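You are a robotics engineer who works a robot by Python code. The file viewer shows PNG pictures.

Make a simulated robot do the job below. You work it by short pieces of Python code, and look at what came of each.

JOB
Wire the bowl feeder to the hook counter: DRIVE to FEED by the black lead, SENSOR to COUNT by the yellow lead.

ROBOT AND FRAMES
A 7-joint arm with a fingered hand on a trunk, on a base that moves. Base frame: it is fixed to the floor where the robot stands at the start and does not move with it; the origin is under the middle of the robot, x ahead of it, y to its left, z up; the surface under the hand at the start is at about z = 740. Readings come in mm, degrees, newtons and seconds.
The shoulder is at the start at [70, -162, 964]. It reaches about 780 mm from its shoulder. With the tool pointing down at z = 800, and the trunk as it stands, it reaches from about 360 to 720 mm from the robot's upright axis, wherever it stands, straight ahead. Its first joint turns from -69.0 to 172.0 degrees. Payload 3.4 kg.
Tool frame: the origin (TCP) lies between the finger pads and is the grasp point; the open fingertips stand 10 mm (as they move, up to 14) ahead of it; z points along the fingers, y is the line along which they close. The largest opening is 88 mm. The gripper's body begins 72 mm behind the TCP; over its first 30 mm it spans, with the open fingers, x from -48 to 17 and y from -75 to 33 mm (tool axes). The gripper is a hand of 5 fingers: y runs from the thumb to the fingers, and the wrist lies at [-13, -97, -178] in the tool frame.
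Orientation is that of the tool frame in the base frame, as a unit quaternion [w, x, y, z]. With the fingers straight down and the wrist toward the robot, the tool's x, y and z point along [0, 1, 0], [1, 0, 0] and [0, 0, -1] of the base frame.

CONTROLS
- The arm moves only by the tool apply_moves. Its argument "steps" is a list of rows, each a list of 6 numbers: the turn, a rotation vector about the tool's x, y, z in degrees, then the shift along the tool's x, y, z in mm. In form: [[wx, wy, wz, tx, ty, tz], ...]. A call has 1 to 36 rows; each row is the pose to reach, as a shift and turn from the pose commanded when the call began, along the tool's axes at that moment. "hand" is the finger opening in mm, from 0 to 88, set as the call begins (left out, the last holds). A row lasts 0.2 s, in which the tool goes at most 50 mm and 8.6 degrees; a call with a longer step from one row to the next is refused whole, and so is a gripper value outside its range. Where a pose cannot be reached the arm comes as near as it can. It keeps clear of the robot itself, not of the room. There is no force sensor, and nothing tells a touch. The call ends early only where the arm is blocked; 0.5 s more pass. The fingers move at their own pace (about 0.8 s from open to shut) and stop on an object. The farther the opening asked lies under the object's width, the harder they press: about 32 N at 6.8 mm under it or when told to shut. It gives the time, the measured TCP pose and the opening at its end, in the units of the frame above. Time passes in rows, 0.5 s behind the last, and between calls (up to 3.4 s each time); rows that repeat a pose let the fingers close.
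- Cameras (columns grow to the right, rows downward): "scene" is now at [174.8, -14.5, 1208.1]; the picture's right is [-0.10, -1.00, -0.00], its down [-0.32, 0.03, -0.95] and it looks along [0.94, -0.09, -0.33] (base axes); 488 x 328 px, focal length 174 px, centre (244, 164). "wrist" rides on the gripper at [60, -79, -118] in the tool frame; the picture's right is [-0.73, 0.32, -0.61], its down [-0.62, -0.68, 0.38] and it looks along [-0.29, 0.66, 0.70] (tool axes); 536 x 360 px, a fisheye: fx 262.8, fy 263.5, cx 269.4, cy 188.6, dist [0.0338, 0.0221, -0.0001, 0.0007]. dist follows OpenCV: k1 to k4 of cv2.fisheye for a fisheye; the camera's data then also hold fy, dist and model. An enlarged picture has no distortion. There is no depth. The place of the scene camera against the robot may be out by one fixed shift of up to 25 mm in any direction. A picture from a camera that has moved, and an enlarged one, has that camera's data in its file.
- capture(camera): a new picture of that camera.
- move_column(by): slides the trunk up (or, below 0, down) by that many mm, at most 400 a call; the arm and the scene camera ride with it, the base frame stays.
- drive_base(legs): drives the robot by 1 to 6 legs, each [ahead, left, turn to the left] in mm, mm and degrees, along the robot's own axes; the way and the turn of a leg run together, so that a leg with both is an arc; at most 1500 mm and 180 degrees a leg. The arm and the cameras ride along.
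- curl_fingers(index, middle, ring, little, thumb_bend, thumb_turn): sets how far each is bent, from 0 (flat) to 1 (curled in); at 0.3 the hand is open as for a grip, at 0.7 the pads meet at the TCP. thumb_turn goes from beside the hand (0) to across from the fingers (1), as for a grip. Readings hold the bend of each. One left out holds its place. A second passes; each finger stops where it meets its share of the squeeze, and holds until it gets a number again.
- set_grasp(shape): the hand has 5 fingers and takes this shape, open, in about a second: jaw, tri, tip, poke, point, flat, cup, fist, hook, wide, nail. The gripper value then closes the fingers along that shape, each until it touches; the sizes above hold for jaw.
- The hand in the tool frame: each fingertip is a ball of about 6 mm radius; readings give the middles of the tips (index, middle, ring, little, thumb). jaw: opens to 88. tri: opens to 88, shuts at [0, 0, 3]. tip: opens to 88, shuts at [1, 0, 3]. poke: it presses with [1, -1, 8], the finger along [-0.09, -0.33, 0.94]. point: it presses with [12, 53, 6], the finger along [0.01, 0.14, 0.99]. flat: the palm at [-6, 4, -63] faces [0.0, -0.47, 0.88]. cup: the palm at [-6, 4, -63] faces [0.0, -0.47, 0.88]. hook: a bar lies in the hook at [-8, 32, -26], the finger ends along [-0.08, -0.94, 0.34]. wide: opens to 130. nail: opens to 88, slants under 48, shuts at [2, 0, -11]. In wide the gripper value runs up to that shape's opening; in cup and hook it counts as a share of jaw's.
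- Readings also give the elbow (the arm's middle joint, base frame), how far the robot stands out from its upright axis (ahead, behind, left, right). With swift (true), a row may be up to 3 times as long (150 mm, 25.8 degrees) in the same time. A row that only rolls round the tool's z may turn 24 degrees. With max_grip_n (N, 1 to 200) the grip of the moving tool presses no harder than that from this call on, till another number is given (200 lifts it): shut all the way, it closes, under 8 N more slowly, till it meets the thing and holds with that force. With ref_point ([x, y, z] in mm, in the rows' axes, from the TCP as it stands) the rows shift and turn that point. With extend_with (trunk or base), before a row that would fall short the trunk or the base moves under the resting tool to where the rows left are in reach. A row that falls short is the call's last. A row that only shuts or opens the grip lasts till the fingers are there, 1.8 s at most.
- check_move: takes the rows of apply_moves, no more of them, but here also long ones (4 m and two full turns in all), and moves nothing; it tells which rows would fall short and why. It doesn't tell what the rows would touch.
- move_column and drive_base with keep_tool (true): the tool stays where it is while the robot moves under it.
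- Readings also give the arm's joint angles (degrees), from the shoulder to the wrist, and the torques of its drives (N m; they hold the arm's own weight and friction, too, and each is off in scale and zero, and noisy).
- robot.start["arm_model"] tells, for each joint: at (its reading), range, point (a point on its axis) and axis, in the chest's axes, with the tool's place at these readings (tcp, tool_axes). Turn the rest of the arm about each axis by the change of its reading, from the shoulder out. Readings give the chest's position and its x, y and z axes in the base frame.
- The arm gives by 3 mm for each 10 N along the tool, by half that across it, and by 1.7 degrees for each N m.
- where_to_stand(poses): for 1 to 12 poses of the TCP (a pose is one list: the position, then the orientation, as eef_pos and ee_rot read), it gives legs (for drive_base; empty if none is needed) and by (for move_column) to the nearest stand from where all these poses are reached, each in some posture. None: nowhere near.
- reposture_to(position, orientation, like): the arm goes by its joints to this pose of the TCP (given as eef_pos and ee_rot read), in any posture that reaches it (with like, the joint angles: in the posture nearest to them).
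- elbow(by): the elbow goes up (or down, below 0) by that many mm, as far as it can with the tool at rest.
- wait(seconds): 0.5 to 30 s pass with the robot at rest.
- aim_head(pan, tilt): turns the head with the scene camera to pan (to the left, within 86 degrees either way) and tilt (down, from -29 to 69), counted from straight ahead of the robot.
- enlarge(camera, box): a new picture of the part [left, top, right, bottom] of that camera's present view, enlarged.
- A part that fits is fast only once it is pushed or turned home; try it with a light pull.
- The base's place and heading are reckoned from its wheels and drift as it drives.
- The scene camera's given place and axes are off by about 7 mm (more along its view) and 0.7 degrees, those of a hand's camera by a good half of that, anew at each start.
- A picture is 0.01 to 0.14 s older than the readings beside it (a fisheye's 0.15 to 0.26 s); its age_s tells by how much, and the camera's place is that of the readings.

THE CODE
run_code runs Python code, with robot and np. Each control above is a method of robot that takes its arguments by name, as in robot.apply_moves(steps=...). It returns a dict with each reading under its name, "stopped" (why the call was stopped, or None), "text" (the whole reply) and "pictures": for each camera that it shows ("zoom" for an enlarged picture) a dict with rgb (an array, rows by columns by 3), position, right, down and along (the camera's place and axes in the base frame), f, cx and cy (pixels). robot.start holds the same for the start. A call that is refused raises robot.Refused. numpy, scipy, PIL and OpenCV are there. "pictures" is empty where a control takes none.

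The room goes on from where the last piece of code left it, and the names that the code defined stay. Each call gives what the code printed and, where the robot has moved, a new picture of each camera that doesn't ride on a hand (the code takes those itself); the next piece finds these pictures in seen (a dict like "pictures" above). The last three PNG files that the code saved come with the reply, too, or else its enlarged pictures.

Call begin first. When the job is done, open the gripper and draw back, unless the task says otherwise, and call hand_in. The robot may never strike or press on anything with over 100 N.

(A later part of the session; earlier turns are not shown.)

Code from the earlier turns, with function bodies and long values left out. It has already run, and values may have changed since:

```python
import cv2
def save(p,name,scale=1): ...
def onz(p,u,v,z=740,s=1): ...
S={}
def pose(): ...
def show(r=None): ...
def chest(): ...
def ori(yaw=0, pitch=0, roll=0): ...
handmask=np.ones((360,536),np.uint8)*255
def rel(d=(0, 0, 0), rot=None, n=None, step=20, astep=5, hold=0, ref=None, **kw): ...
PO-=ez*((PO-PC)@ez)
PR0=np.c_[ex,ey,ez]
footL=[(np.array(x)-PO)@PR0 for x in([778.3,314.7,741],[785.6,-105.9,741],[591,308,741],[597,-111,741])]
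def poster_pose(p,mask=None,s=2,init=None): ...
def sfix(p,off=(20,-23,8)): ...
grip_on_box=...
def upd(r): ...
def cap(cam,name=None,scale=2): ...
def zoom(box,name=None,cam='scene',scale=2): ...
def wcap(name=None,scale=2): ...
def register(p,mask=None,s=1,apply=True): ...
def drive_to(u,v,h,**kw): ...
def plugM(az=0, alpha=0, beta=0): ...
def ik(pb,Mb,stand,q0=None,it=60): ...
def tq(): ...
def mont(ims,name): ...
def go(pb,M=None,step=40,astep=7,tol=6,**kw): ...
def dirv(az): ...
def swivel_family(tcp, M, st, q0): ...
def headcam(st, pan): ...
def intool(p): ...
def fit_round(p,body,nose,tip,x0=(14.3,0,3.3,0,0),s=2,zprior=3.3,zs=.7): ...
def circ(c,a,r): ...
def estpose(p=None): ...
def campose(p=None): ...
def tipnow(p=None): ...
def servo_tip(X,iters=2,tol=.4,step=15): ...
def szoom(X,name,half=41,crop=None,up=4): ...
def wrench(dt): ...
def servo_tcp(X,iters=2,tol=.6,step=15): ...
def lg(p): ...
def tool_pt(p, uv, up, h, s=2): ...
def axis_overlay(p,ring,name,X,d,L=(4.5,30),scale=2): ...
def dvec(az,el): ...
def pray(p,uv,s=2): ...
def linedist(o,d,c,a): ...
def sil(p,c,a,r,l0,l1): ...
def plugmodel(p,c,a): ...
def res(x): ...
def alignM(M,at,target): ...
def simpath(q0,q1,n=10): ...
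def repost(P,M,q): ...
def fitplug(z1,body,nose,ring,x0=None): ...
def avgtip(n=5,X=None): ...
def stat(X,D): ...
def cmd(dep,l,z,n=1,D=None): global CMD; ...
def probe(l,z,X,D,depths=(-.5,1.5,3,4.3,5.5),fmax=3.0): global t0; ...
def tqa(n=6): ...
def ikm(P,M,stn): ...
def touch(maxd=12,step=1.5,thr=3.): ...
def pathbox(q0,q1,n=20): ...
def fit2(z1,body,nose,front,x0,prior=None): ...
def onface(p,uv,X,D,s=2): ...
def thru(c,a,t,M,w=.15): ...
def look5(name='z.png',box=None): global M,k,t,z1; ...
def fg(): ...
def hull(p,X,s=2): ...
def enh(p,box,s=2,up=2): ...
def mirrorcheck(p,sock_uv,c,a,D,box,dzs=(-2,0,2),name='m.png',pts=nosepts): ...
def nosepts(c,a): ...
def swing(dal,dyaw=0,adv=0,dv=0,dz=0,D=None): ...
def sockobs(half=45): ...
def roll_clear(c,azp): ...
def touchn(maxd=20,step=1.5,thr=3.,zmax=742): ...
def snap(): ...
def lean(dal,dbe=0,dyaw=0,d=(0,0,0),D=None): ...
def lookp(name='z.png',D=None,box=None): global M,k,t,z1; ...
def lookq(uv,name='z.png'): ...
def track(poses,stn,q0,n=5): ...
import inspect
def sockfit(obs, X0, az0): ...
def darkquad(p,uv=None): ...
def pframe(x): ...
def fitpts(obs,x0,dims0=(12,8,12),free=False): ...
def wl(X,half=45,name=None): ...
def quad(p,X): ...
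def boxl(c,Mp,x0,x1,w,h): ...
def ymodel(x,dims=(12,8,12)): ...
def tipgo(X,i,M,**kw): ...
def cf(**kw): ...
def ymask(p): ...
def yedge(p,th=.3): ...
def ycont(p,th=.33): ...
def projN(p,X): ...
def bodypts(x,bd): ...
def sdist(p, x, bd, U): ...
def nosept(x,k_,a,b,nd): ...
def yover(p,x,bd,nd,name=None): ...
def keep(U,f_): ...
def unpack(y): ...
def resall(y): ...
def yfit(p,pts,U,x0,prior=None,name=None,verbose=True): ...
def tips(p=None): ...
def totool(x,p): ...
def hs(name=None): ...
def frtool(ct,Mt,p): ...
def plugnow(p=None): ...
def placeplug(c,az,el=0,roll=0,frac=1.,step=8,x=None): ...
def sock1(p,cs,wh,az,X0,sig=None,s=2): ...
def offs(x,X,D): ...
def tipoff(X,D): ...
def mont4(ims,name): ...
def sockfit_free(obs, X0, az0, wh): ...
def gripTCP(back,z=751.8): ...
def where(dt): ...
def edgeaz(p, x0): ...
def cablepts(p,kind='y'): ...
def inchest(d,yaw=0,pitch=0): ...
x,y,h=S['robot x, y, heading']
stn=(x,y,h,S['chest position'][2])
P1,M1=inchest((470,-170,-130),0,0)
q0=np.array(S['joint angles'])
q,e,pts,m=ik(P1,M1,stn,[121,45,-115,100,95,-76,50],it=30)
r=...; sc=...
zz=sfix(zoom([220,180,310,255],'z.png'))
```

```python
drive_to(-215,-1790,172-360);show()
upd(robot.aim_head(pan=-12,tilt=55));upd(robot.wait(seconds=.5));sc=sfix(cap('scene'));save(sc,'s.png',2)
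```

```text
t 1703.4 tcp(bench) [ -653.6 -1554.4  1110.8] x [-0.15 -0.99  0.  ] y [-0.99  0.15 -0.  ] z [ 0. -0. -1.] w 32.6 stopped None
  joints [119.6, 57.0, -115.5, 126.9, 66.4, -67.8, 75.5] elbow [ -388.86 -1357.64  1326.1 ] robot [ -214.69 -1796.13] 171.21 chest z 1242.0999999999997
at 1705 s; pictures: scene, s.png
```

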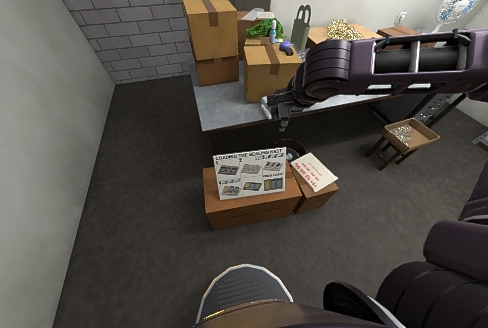

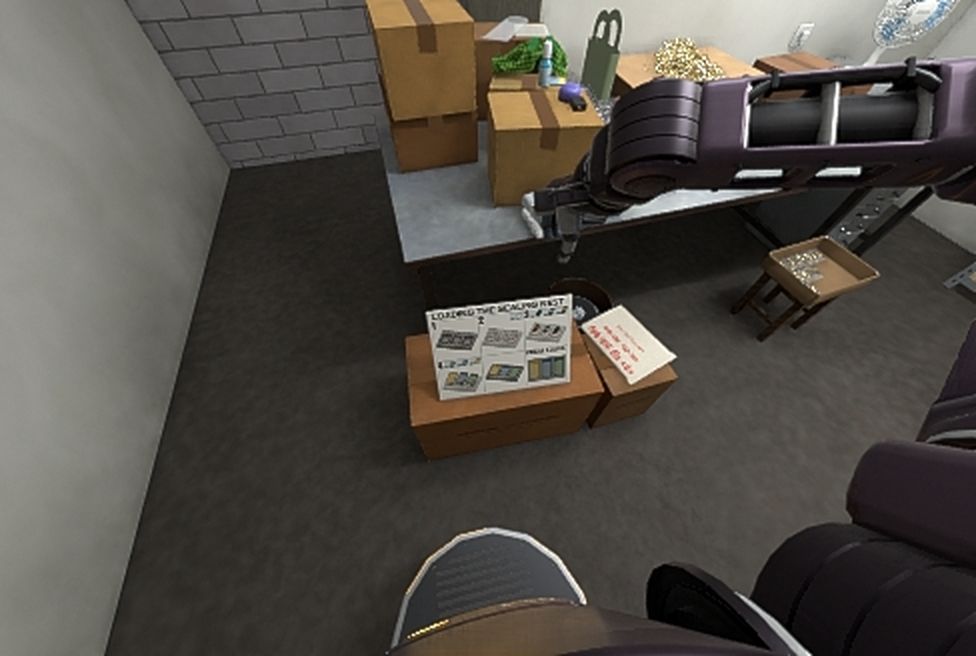

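```python
zz=sfix(zoom([200,135,300,205],'z.png'));tp,Rp,n=poster_pose(zz,None,1);print(tp,Rp,n)
print('box',onz(sc,428,458,0,2),onz(sc,585,428,0,2),onz(sc,412,426,395,2))
gP,gM,gq,gt,gR=grip_on_box[:5]
print('local grip on box',gR.T@(gP-gt),(gR.T@gM))
print('local grip first',PR0.T@(np.array([737,106,988])-PO),PR0.T@ori(0,-10))
def yawof(Rp): return np.degrees(np.arctan2(-Rp[1,2],-Rp[0,2]))
print('poster yaw now',yawof(Rp),'orig',yawof(PR0),'on box',yawof(gR),'hand yaw on box',np.degrees(np.arctan2(gM[1,0],gM[0,0]))-90)
cp,cM=chest();print('in chest',cM.T@(tp-cp))
```

```text
[ -785.78 -1510.64   401.24] [[ 0.21 -0.49  0.85]
 [ 0.98  0.11 -0.17]
 [-0.01  0.86  0.51]] 880
box [ -793.78 -1823.69     0.  ] [ -679.93 -1181.24     0.  ] [ -782.63 -1818.21   395.  ]
local grip on box [-37.16 267.46  13.84] [[-0.96  0.25 -0.15]
 [ 0.18  0.08 -0.98]
 [-0.23 -0.97 -0.12]]
local grip first [ -5.35 280.19  -3.63] [[-1.    0.02 -0.  ]
 [ 0.01  0.34 -0.94]
 [-0.01 -0.94 -0.34]]
poster yaw now 168.53021668153394 orig 0.9346788977640234 on box 168.31677712429797 hand yaw on box -208.79677965552582
in chest [ 607.82 -195.71 -840.17]
at 1705 s; pictures: z.png
```

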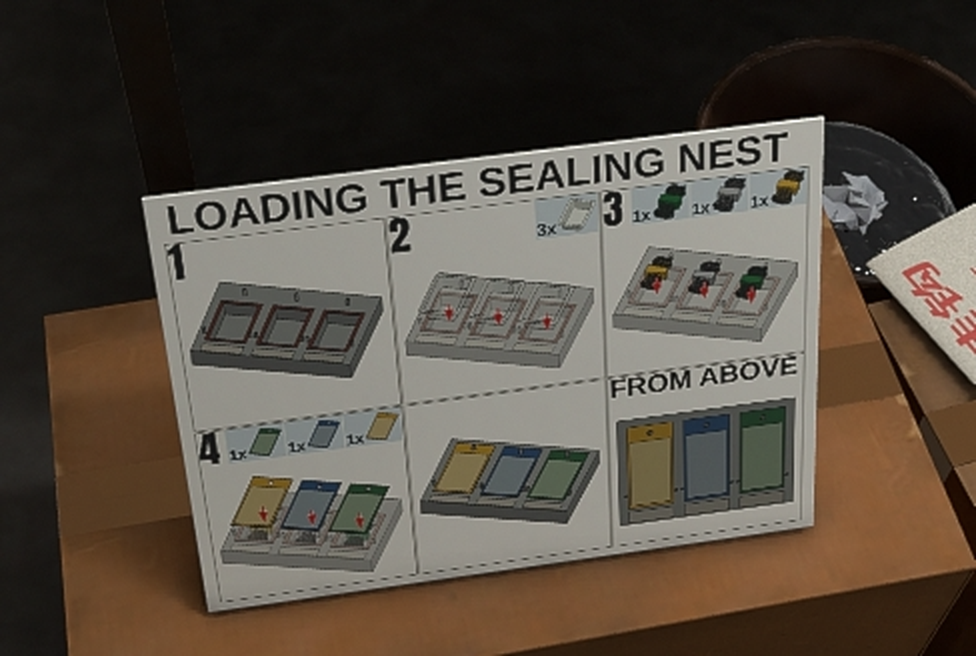

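```python
P1,M1=inchest((500,-190,50),-2,0);go(P1,M1,step=30)
r=upd(robot.drive_base(legs=[[135,-20,0]]));print(r['stopped'])
upd(robot.move_column(by=-300));upd(robot.move_column(by=780-S['chest position'][2]));show()
upd(robot.aim_head(pan=-20,tilt=40));upd(robot.wait(seconds=.5));sc=sfix(cap('scene'));save(sc,'s.png',2)
```

```text
None
t 1716.1 tcp(bench) [ -811.4 -1491.6   829.4] x [-0.19 -0.98  0.  ] y [-0.98  0.19  0.  ] z [-0. -0. -1.] w 32.6 stopped None
  joints [145.0, 47.5, -119.6, 101.7, 98.1, -72.9, 51.7] elbow [ -496.04 -1356.92   955.4 ] robot [ -342.96 -1757.46] 171.41 chest z 779.6999999999998
at 1718 s; pictures: scene, s.png
```

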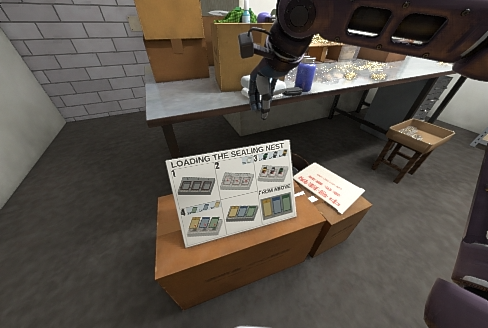

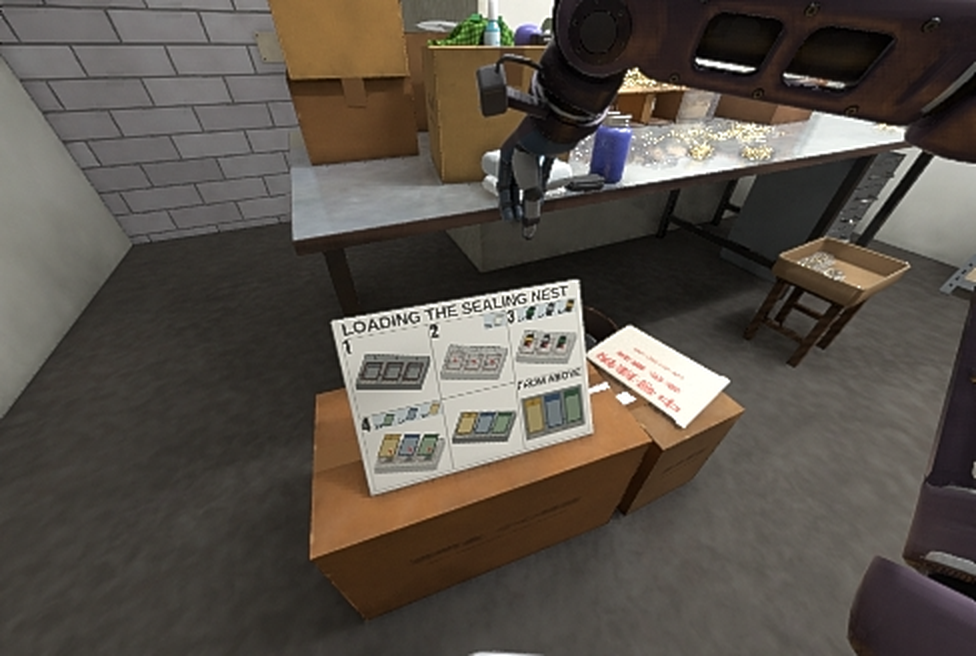

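```python
zz=sfix(zoom([155,130,310,255]));tp,Rp,n=poster_pose(zz,None,1);print('scene',tp,yawof(Rp),Rp[2],n)
pw=wcap('w.png')
try:
    tw,Rw,n=poster_pose(pw,handmask,2);print('wrist',tw,yawof(Rw),Rw[2],n)
except Exception as ex: print(ex)
print('table edge',onz(sc,295,240,740,2),onz(sc,600,190,740,2))
GL=np.array([-4,280,-3.6]);Gp=tp+Rp@GL;Mg=ori(yawof(Rp),-18);print(Gp)
x,y,h=S['robot x, y, heading']
for cz in (780,740,710):
    for P in (Gp-60*Mg[:,2],Gp):
        q,e,pts,m=ik(P,Mg,(x,y,h,cz),None);print(cz,q.round(0),round(e,1),round(m))
```

```text
scene [ -790.97 -1509.75   398.3 ] 168.55099904685622 [-0.01  0.86  0.5 ] 934
wrist [ -786.83 -1537.54   398.45] 167.85230964186405 [0.   0.87 0.5 ] 1579
table edge [-1104.   -1692.49   740.  ] [-1046.98 -1106.08   740.  ]
[ -932.58 -1481.25   638.22]
780 [ 113.   21. -123.   45.  115.  -72.   21.] 0.0 9
780 [ 110.   28. -121.   61.  106.  -65.   31.] 0.0 16
740 [ 116.   18. -125.   37.  120.  -76.   16.] 0.0 5
740 [ 114.   27. -123.   58.  111.  -68.   28.] 0.0 13
710 [ 116.   14. -127.   27.  124.  -81.   11.] 3.4 0
710 [ 117.   25. -124.   54.  115.  -71.   26.] 0.0 10
at 1718 s; pictures: scene, w.png
```

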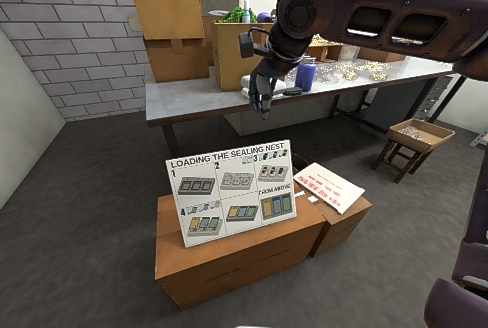

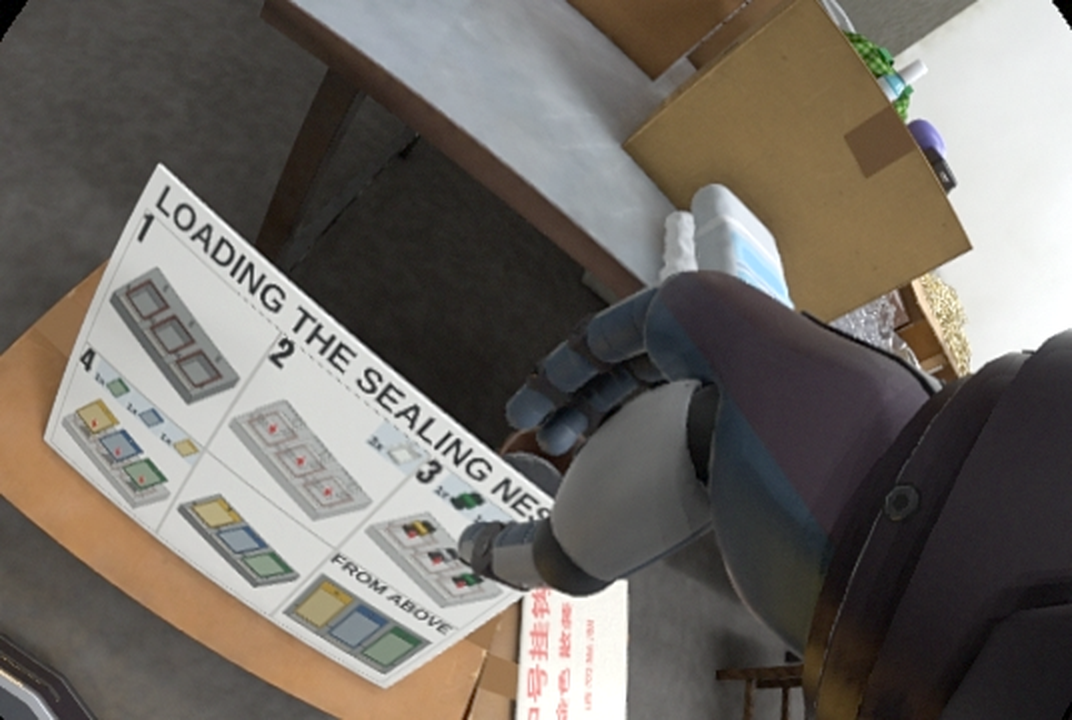

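```python
Gp=tw+Rw@GL;Mg=ori(yawof(Rw),-18);print(Gp)
go(Gp-Mg[:,2]*55+[0,0,25],ori(yawof(Rw),-10),step=20)
go(Gp-Mg[:,2]*40,Mg,step=10);show()
pw=wcap('w.png');tw,Rw,n=poster_pose(pw,handmask,2);print('wrist',tw,yawof(Rw),Rw[2],n)
t_,M_=campose(pw);print('TCP in poster frame',Rw.T@(t_-tw),[ (Rw.T@(t_+M_@np.array(S['fingertips'][i])-tw)).round(0).tolist() for i in range(5)])
```

```text
[ -927.31 -1511.76   639.34]
t 1722.5 tcp(bench) [ -938.5 -1509.9   676.8] x [-0.21 -0.98  0.01] y [-0.93  0.2  -0.31] z [ 0.3  -0.07 -0.95] w 32.6 stopped None
  joints [112.4, 24.7, -117.0, 58.7, 105.6, -70.2, 33.9] elbow [ -645.68 -1441.44   879.1 ] robot [ -342.96 -1757.46] 171.41 chest z 780.0999999999998
wrist [ -785.04 -1539.17   396.61] 167.84843177589713 [0.   0.87 0.5 ] 74
TCP in poster frame [ -3.1  320.24   3.78] [[-9.0, 323.0, -19.0], [5.0, 323.0, -19.0], [20.0, 325.0, -19.0], [32.0, 335.0, -19.0], [-2.0, 312.0, 27.0]]
at 1723 s; pictures: scene, w.png
```

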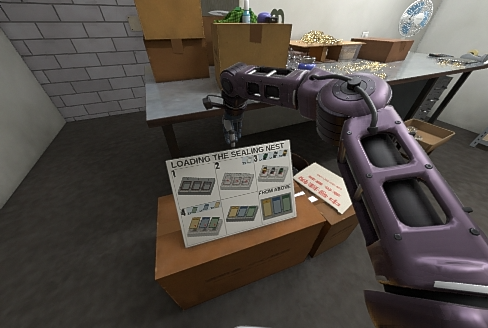

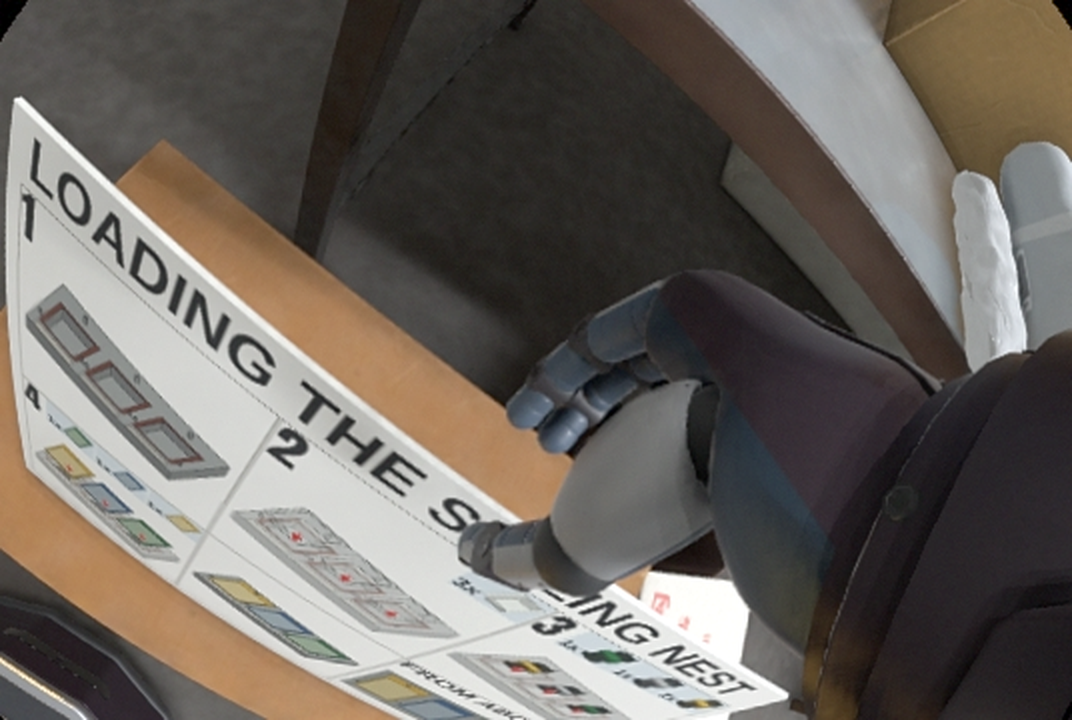

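```python
d=Rw@(np.array([-4,278,-2.5])-Rw.T@(t_-tw));t0=tq()
rel(d,step=7);print(wrench(tq()-t0).round(1));t0=tq()
rel((0,0,0),n=1,hold=4,hand=0,max_grip_n=200);print(S['fingertips'],S['gripper_width'],wrench(tq()-t0).round(1))
def pw_pose(name=None):
    p=wcap(name);a,b,n=poster_pose(p,handmask,2);t_,M_=campose(p);fc=[a+b@x for x in footL]
    print('origin',a.round(0),'yaw',round(yawof(b),1),'tilt',round(30-np.degrees(np.arcsin(b[2,2])),1),'roll',round(np.degrees(np.arcsin(b[2,0])),1),'n',n,'TCP in poster',(b.T@(t_-a)).round(0),'corners BL BR FL FR',np.round(fc).tolist());return a,b,fc
def ps_pose(box=[140,100,330,290]):
    p=sfix(zoom(box));a,b,n=poster_pose(p,None,1);fc=[a+b@x for x in footL]
    print('scene origin',a.round(0),'yaw',round(yawof(b),1),'tilt',round(30-np.degrees(np.arcsin(b[2,2])),1),'roll',round(np.degrees(np.arcsin(b[2,0])),1),'n',n);return a,b,fc
try: pw_pose('w1.png')
except Exception as ex: print(ex)
ps_pose()
f_=dvec(yawof(Rw),0)
rel(-25*f_+[0,0,30],step=6);print(wrench(tq()-t0).round(1));upd(robot.wait(seconds=.5));ps_pose()
rel(-25*f_+[0,0,40],step=8);print(wrench(tq()-t0).round(1));upd(robot.wait(seconds=.8));ps_pose()
try: pw_pose('w.png')
except Exception as ex: print(ex)
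print(S['fingertips'],S['gripper_width'])
```

```text
[0.  0.1 0.1]
[[5.2, 3.5, 3.8], [-5.9, 3.8, 2.1], [-23.6, 2.9, 0.3], [-36.1, 3.5, -10.4], [1.1, -6.5, 1.6]] 0.0 [ 0.5  0.5 -0.2]
origin [ -789. -1551.   397.] yaw 163.3 tilt -0.2 roll 0.1 n 146 TCP in poster [ -3. 277.  -1.] corners BL BR FL FR [[-1031.0, -1702.0, 390.0], [-910.0, -1298.0, 390.0], [-850.0, -1752.0, 390.0], [-729.0, -1351.0, 391.0]]
scene origin [ -795. -1521.   398.] yaw 164.0 tilt -0.3 roll -0.7 n 563
[-0.2  0.5 -1. ]
scene origin [ -819. -1517.   407.] yaw 153.4 tilt 10.4 roll 1.7 n 528
[-0.2  0.7 -1.7]
scene origin [ -809. -1510.   440.] yaw 151.6 tilt 14.6 roll 3.2 n 540
origin [ -799. -1551.   440.] yaw 152.0 tilt 13.1 roll 2.0 n 44 TCP in poster [ -3. 278.  -1.] corners BL BR FL FR [[-1062.0, -1657.0, 469.0], [-869.0, -1283.0, 484.0], [-898.0, -1736.0, 426.0], [-704.0, -1365.0, 441.0]]
[[4.8, 5.6, 3.5], [-10.5, 3.3, 2.3], [-22.5, -0.7, 0.6], [-34.2, 2.2, -11.6], [2.2, -4.3, 1.5]] 0.0
at 1733 s; pictures: scene, w1.png, w.png
```

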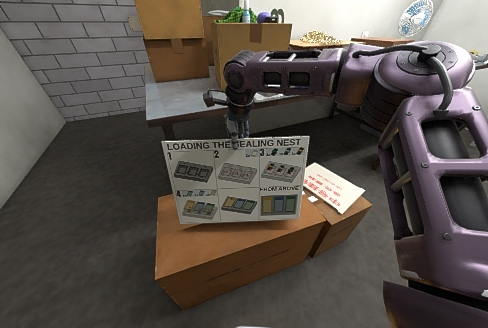

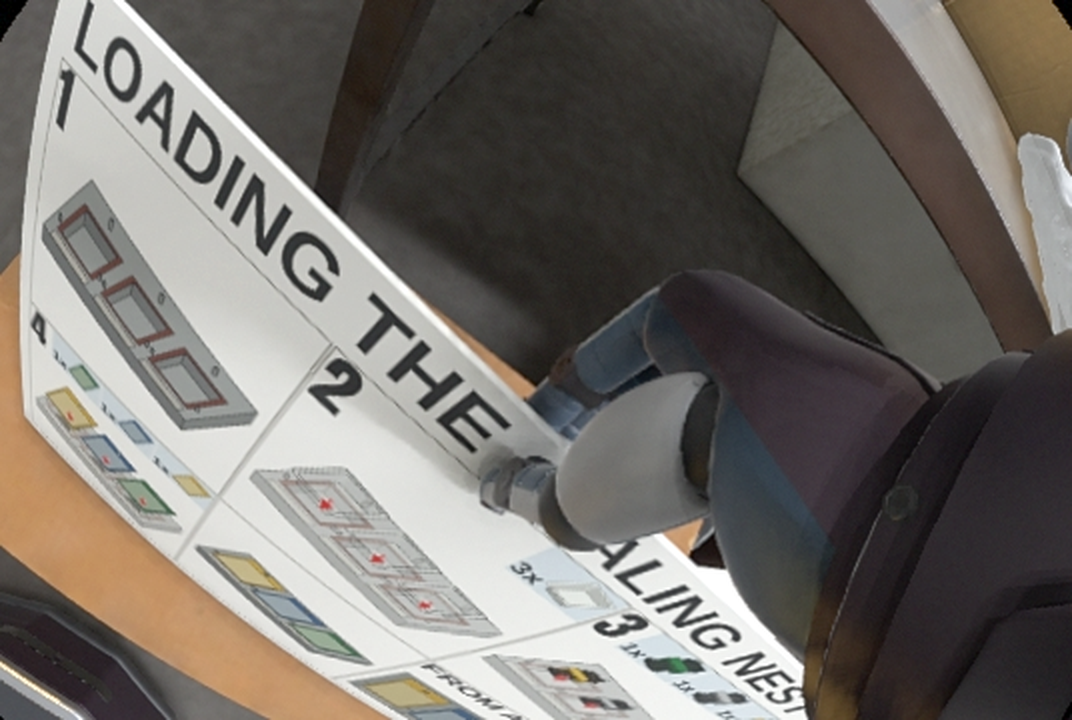

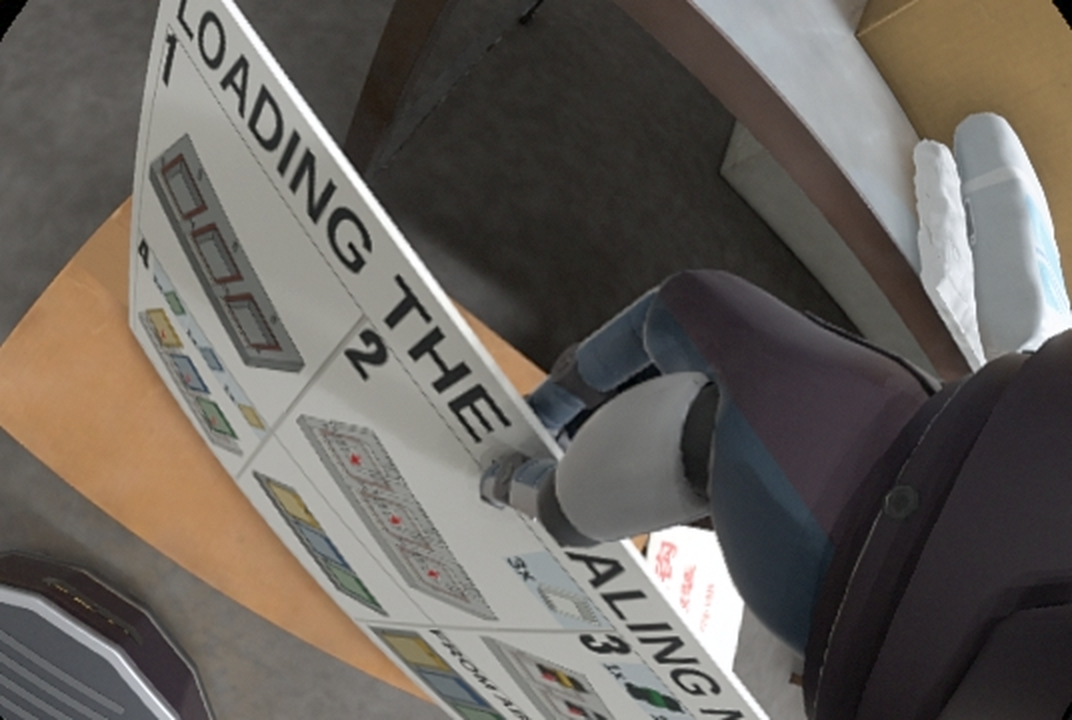

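```python
rel(-70*f_+[0,0,40],rot=(0,0,14),step=12,astep=2.5);show()
r=upd(robot.drive_base(legs=[[-190,0,0]]));print(r['stopped'])
upd(robot.move_column(by=380));show();upd(robot.wait(seconds=.5));ps_pose([110,90,350,300])
sc=sfix(cap('scene'));save(sc,'s.png',2)
try: pw_pose()
except Exception as ex: print(ex)
```

```text
t 1735.0 tcp(bench) [ -806.5 -1538.5   746.1] x [ 0.03 -1.    0.  ] y [-0.95 -0.03 -0.3 ] z [ 0.3   0.   -0.95] w 0.0 stopped None
  joints [134.0, 40.2, -120.3, 97.6, 109.7, -72.1, 39.7] elbow [ -548.16 -1383.3    941.6 ] robot [ -342.96 -1757.46] 171.41 chest z 779.7999999999997
None
t 1742.0 tcp(bench) [ -620.5 -1562.4  1126.9] x [ 0.02 -1.    0.01] y [-0.95 -0.02 -0.3 ] z [ 0.3   0.   -0.95] w 0.0 stopped None
  joints [133.8, 40.3, -120.1, 97.6, 109.6, -72.2, 39.8] elbow [ -363.11 -1407.87  1325.  ] robot [ -158.81 -1785.9 ] 171.21 chest z 1160.4999999999998
scene origin [ -547. -1541.   863.] yaw 169.6 tilt 12.9 roll 0.1 n 449
origin [ -542. -1574.   860.] yaw 169.5 tilt 13.5 roll 0.1 n 30 TCP in poster [ -4. 279.   0.] corners BL BR FL FR [[-762.0, -1751.0, 898.0], [-686.0, -1337.0, 899.0], [-582.0, -1780.0, 853.0], [-505.0, -1368.0, 854.0]]
at 1743 s; pictures: scene, s.png
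```

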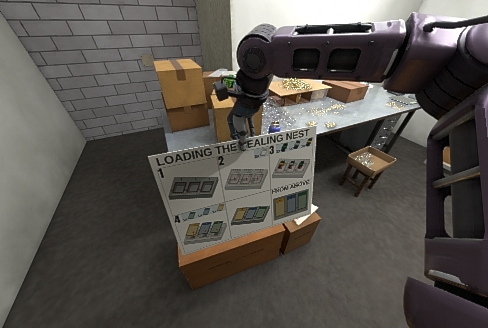

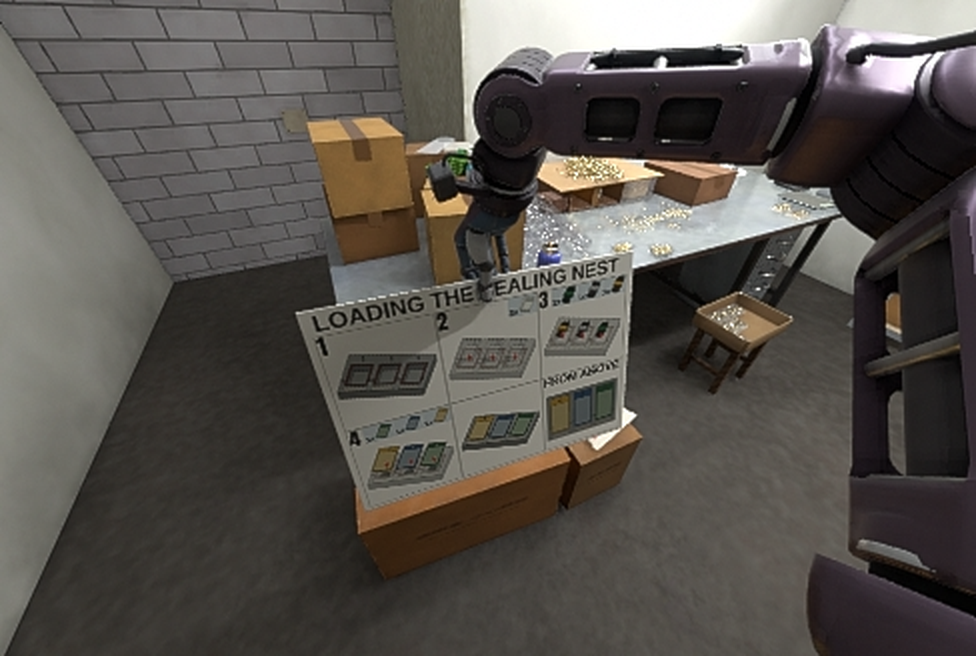

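```python
r=upd(robot.drive_base(legs=[[0,0,90-S['robot x, y, heading'][2]]]));print(r['stopped']);show()
upd(robot.aim_head(pan=10,tilt=25));upd(robot.wait(seconds=.5));sc=sfix(cap('scene'));save(sc,'s1.png',2)
r=upd(robot.drive_base(legs=[[1000,0,0]]));print(r['stopped']);show()
upd(robot.wait(seconds=.5));sc=sfix(cap('scene'));save(sc,'s.png',2)
try: pw_pose()
except Exception as ex: print(ex)
```

```text
None
t 1746.7 tcp(bench) [    6.  -1298.3  1128.5] x [-0.99 -0.15  0.  ] y [-0.14  0.94 -0.3 ] z [ 0.04 -0.3  -0.95] w 0.0 stopped None
  joints [133.8, 40.3, -120.0, 97.6, 109.6, -72.3, 39.8] elbow [  191.07 -1535.08  1321.5 ] robot [ -158.45 -1784.53] 88.41 chest z 1160.9999999999998
None
t 1753.7 tcp(bench) [  19.3 -321.1 1127.6] x [-0.99 -0.16  0.  ] y [-0.15  0.94 -0.3 ] z [ 0.05 -0.3  -0.95] w 0.0 stopped None
  joints [133.9, 40.4, -120.0, 97.8, 109.6, -72.3, 39.9] elbow [ 211.74 -554.29 1324.1 ] robot [-136.32 -812.43] 88.91 chest z 1160.2999999999997
origin [  22. -396.  857.] yaw 88.1 tilt 14.5 roll 0.5 n 39 TCP in poster [ -4. 280.   1.] corners BL BR FL FR [[-186.0, -206.0, 897.0], [235.0, -218.0, 901.0], [-187.0, -387.0, 850.0], [232.0, -400.0, 853.0]]
at 1755 s; pictures: scene, s1.png, s.png
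```

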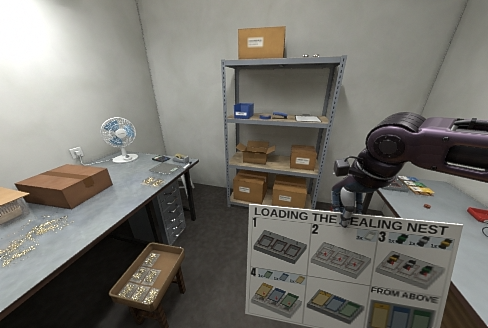

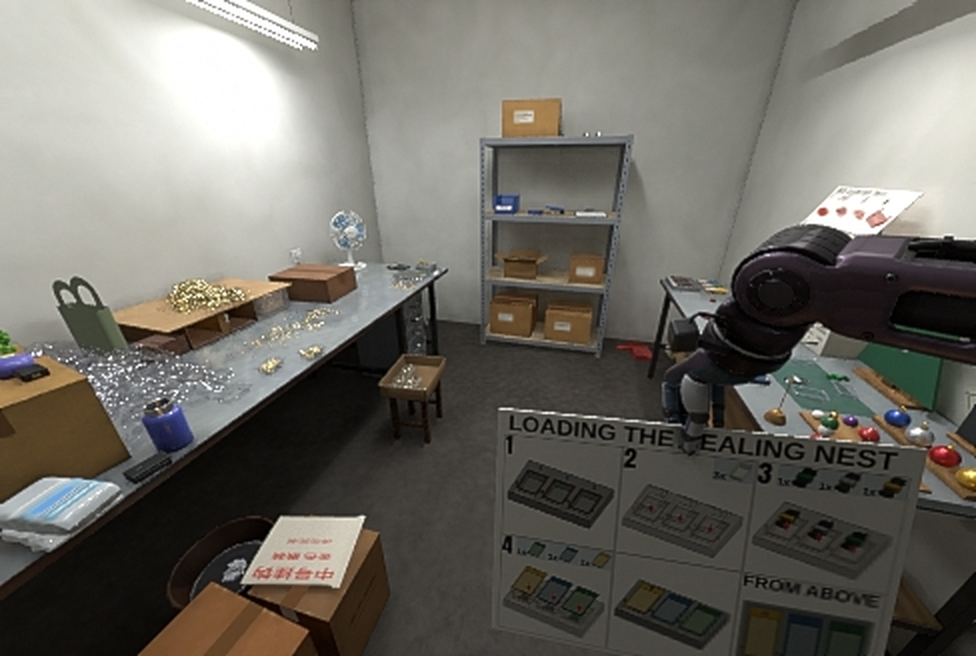

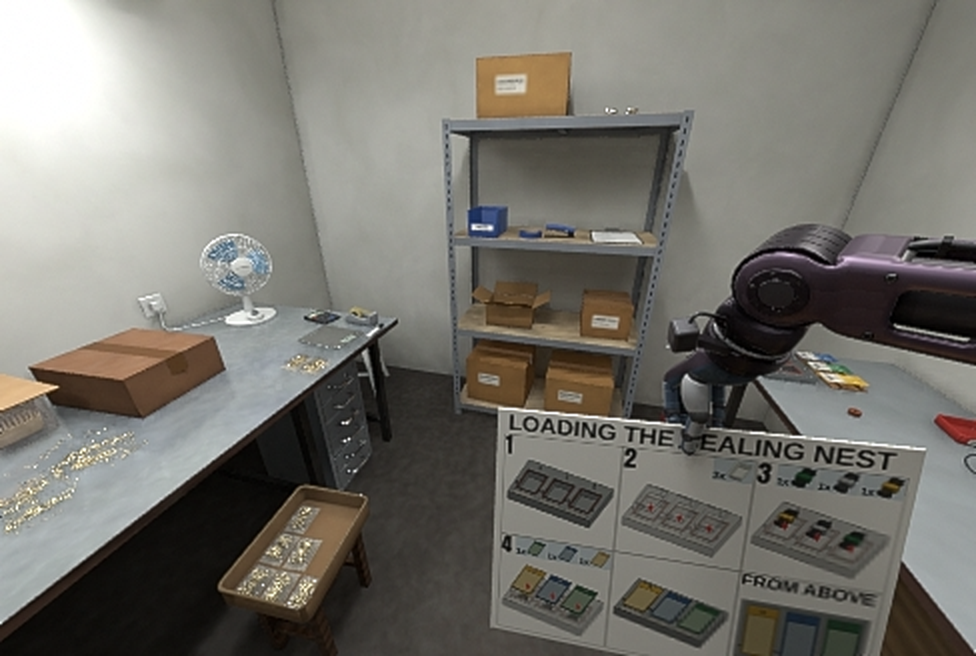

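```python
print('rack',onz(sc,458,414,0,2),'bobbin',onz(sc,854,412,750,2),'bench edge',onz(sc,760,385,740,2),onz(sc,905,565,740,2),'stool',onz(sc,368,495,450,2))
r=upd(robot.drive_base(legs=[[950,20,0]]));print(r['stopped']);show()
upd(robot.aim_head(pan=-70,tilt=25));upd(robot.wait(seconds=.5));sc=sfix(cap('scene'));save(sc,'s.png',2)
```

```text
rack [-584.9  1058.82    0.  ] bobbin [789.46 344.21 750.  ] bench edge [606.53 468.62 740.  ] [ 556.64 -116.37  740.  ] stool [-628.76   88.03  450.  ]
None
t 1760.0 tcp(bench) [   6.4  644.  1129. ] x [-0.99 -0.17  0.  ] y [-0.17  0.94 -0.3 ] z [ 0.05 -0.3  -0.95] w 0.0 stopped None
  joints [133.8, 40.3, -120.1, 97.6, 109.6, -72.3, 39.8] elbow [ 200.39  412.76 1323.7 ] robot [-141.26  150.87] 89.61 chest z 1159.1999999999998
at 1762 s; pictures: scene, s.png
```

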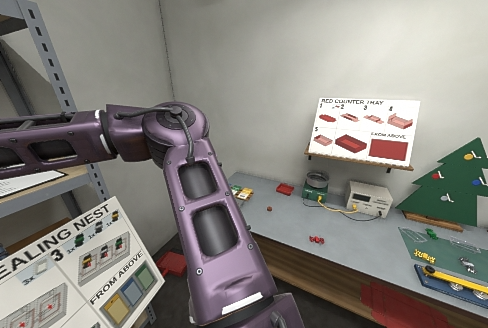

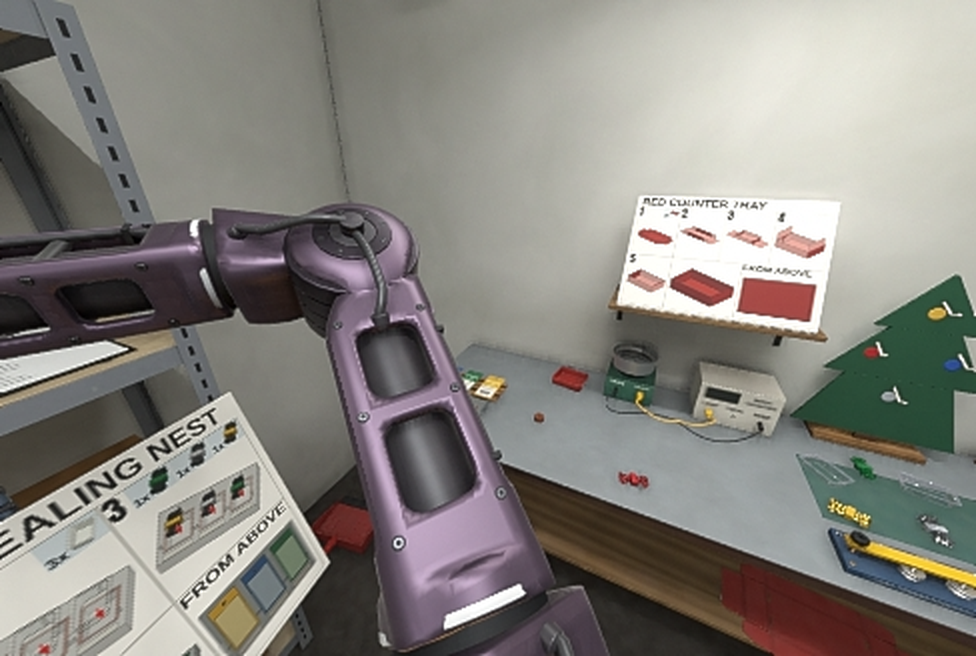

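```python
register(sfix(zoom([295,88,435,182])),None,1);show()
sc=sfix(cap('scene'));print('bobbin',onz(sc,539,418,750,2),'bow',onz(sc,633,480,748,2),'rack foot',onz(sc,302,650,0,2))
```

```text
reg inl 238 x [   6.64 -116.9    51.     10.28] res 0.1
t 1762.5 tcp(bench) [-168.   599.6 1127.5] x [-0.96 -0.29  0.  ] y [-0.27  0.91 -0.3 ] z [ 0.08 -0.29 -0.95] w 0.0 stopped None
  joints [133.8, 40.3, -120.1, 97.6, 109.6, -72.3, 39.8] elbow [  51.36  392.37 1323.7 ] robot [-257.8    92.67] 96.25 chest z 1159.1999999999998
bobbin [631.9  438.85 750.  ] bow [524.41 177.97 748.  ] rack foot [ 112.26 1003.27    0.  ]
at 1762 s; pictures: 2631_zoom.png
```

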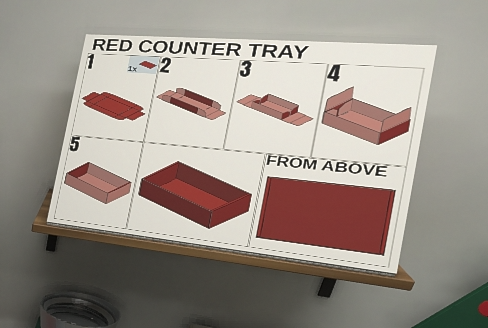

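```python
r=upd(robot.drive_base(legs=[[0,0,-S['robot x, y, heading'][2]+1.5]]));print(r['stopped']);show()
drive_to(-50,250,0);show()
upd(robot.aim_head(pan=-8,tilt=18));upd(robot.wait(seconds=.8));sc=sfix(cap('scene'));save(sc,'s.png',2);pw=wcap('w.png')
```

```text
None
t 1766.8 tcp(bench) [ 223.6  -74.3 1127. ] x [-0.14  0.99  0.  ] y [ 0.94  0.13 -0.3 ] z [-0.3  -0.04 -0.95] w 0.0 stopped None
  joints [133.8, 40.3, -120.1, 97.6, 109.6, -72.3, 39.8] elbow [ -14.07 -260.5  1324.2 ] robot [-260.71   94.07] -2.45 chest z 1159.7999999999997
t 1769.4 tcp(bench) [ 447.6  102.6 1127.7] x [-0.17  0.98  0.  ] y [ 0.94  0.17 -0.3 ] z [-0.3  -0.05 -0.95] w 0.0 stopped None
  joints [133.8, 40.3, -120.1, 97.6, 109.6, -72.3, 39.7] elbow [ 217.55  -93.39 1326.4 ] robot [-41.31 249.06] -0.15 chest z 1160.1999999999998
at 1772 s; pictures: scene, s.png, w.png
```

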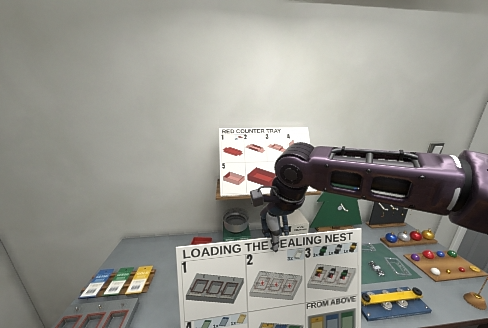

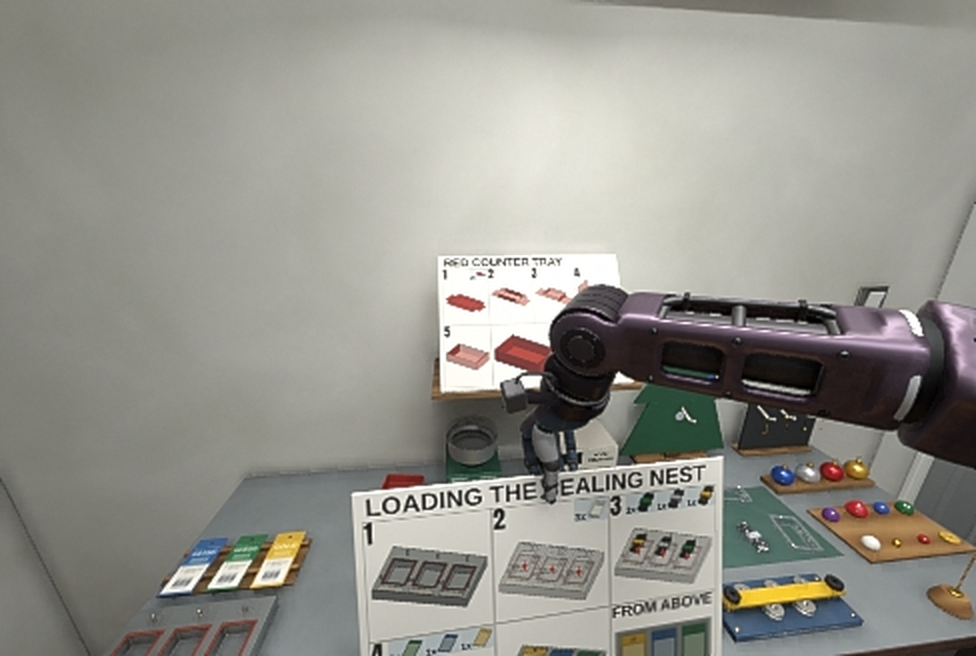

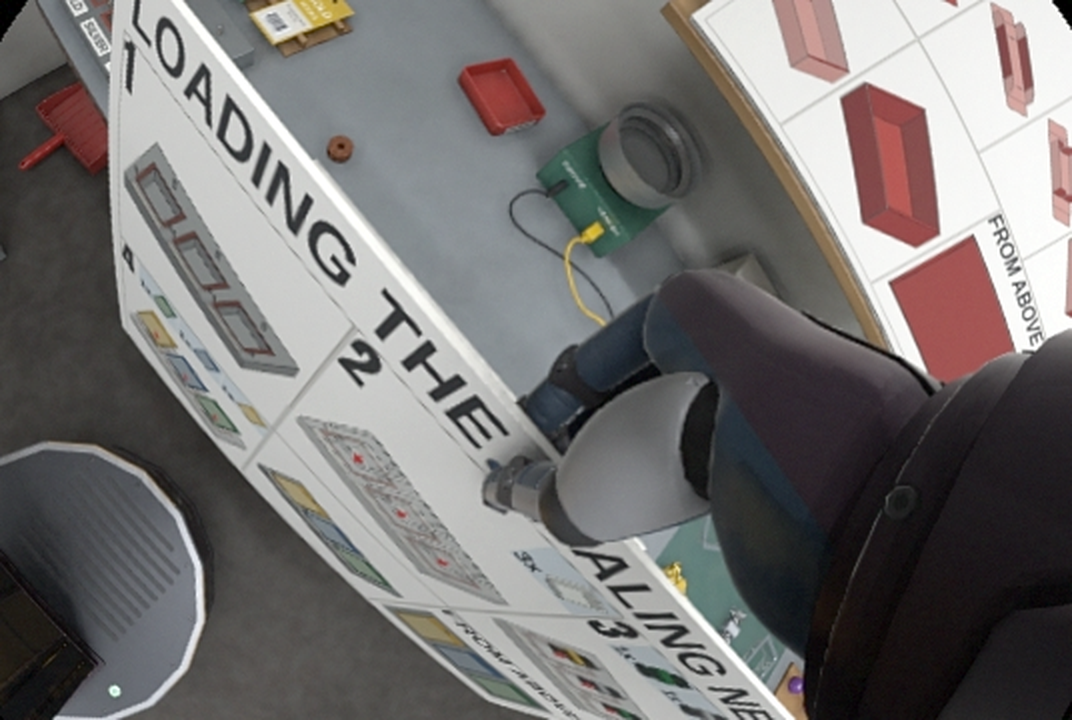

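```python
register(pw,handmask,2,apply=True)
pw=wcap();print('bobbin',onz(pw,341,146,755,2),'DRIVE',onz(pw,563,187,781,2),'SENSOR',onz(pw,599,229,781,2));show()
a,b,fc=pw_pose()
x,y,h=S['robot x, y, heading'];yh=np.degrees(np.arctan2(pose()[1][1,0],pose()[1][0,0]))-90;print('hand yaw',yh)
for stn_ in [(110,255,0,1160),(110,255,0,1100),(110,255,0,1050),(140,255,0,1100)]:
    print(stn_,track([((645,100,1100),90+yh,0,0)],stn_,S['joint angles'])[0],[ (lambda r:(round(r[1]),round(r[3])))(ik(np.array(P,float),ori(yh,pt),stn_,None)) for P,pt in [((645,100,1100),-18),((645,100,1012),-18),((712,100,988),-18),((712,100,988),-24),((722,100,1025),-18),((700,100,1040),0)]])
```

```text
reg inl 422 x [ 2.27  0.9  78.58 -2.88] res 0.17
bobbin [655.22 439.78 755.  ] DRIVE [850.5  257.34 781.  ] SENSOR [857.62 188.61 781.  ]
t 1772.9 tcp(bench) [ 448.2  168.4 1126.9] x [-0.21  0.98  0.  ] y [ 0.93  0.2  -0.3 ] z [-0.3  -0.06 -0.95] w 0.0 stopped None
  joints [133.8, 40.3, -120.1, 97.5, 109.6, -72.3, 39.7] elbow [ 225.37  -35.08 1321.5 ] robot [-45.65 294.23] 2.11 chest z 1159.6999999999998
origin [ 741.  125. 1083.] yaw 9.5 tilt 8.8 roll -1.1 n 89 TCP in poster [-91. -62. 279.] corners BL BR FL FR [[892.0, 365.0, 1110.0], [959.0, -50.0, 1102.0], [710.0, 333.0, 1081.0], [775.0, -81.0, 1073.0]]
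hand yaw 12.27785902562475
(110, 255, 0, 1160) [(0, 23)] [(0, 14), (0, 20), (0, 21), (0, 15), (0, 17), (0, 29)]
(110, 255, 0, 1100) [(0, 19)] [(0, 9), (0, 16), (0, 16), (0, 10), (0, 12), (0, 25)]
(110, 255, 0, 1050) [(0, 16)] [(0, 4), (0, 12), (0, 12), (0, 5), (0, 7), (0, 22)]
(140, 255, 0, 1100) [(0, 18)] [(0, 10), (0, 16), (0, 17), (0, 13), (0, 14), (0, 24)]
at 1773 s; pictures: scene
```

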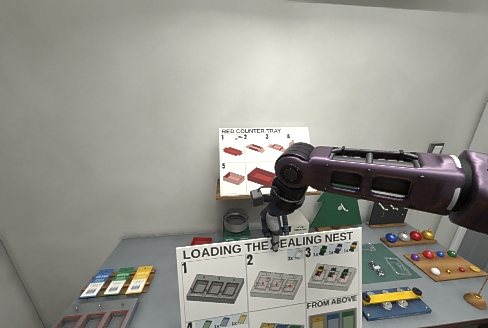

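```python
print(handmask.shape,handmask.dtype,handmask.max())
k_=handmask.shape[0]/720.
pm=np.zeros_like(handmask);cv2.fillPoly(pm,[np.round(np.array([(0,0),(175,0),(815,720),(0,720)])*k_).astype(np.int32)],int(handmask.max()));pmask=np.minimum(pm,handmask)
def pw_pose(name=None,mask=None):
    p=wcap(name);a,b,n=poster_pose(p,pmask if mask is None else mask,2);t_,M_=campose(p);fc=[a+b@x for x in footL]
    print('origin',a.round(0),'yaw',round(yawof(b),1),'tilt',round(30-np.degrees(np.arcsin(b[2,2])),1),'roll',round(np.degrees(np.arcsin(b[2,0])),1),'n',n,'TCP in poster',(b.T@(t_-a)).round(0),'corners BL BR FL FR',np.round(fc).astype(int).tolist());return a,b,fc
pw_pose()
drive_to(105,252,2);upd(robot.wait(seconds=1))
pw=wcap();register(pw,handmask,2,apply=True)
a,b,fc=pw_pose('w.png');pw=wcap();show()
upd(robot.aim_head(pan=-15,tilt=45));upd(robot.wait(seconds=.5));sc=sfix(cap('scene'));save(sc,'s.png',2)
```

```text
(360, 536) uint8 255
origin [382. 160. 859.] yaw 1.4 tilt 16.8 roll 0.8 n 27 TCP in poster [ -4. 277.  -2.] corners BL BR FL FR [[558, 379, 905], [571, -42, 911], [379, 369, 850], [390, -50, 856]]
reg inl 201 x [-0.01 -4.47  1.79 -0.82] res 0.28
origin [527. 117. 859.] yaw 2.2 tilt 16.0 roll 0.5 n 47 TCP in poster [ -5. 277.  -1.] corners BL BR FL FR [[701, 338, 903], [719, -82, 907], [521, 326, 851], [538, -92, 855]]
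t 1778.5 tcp(bench) [ 594.1  124.7 1127.6] x [-0.21  0.98  0.  ] y [ 0.93  0.2  -0.3 ] z [-0.3  -0.06 -0.95] w 0.0 stopped None
  joints [133.8, 40.3, -120.1, 97.6, 109.6, -72.3, 39.7] elbow [ 370.64  -77.35 1322.7 ] robot [ 98.97 257.65] 2.01 chest z 1160.0999999999997
at 1780 s; pictures: scene, w.png, s.png
```

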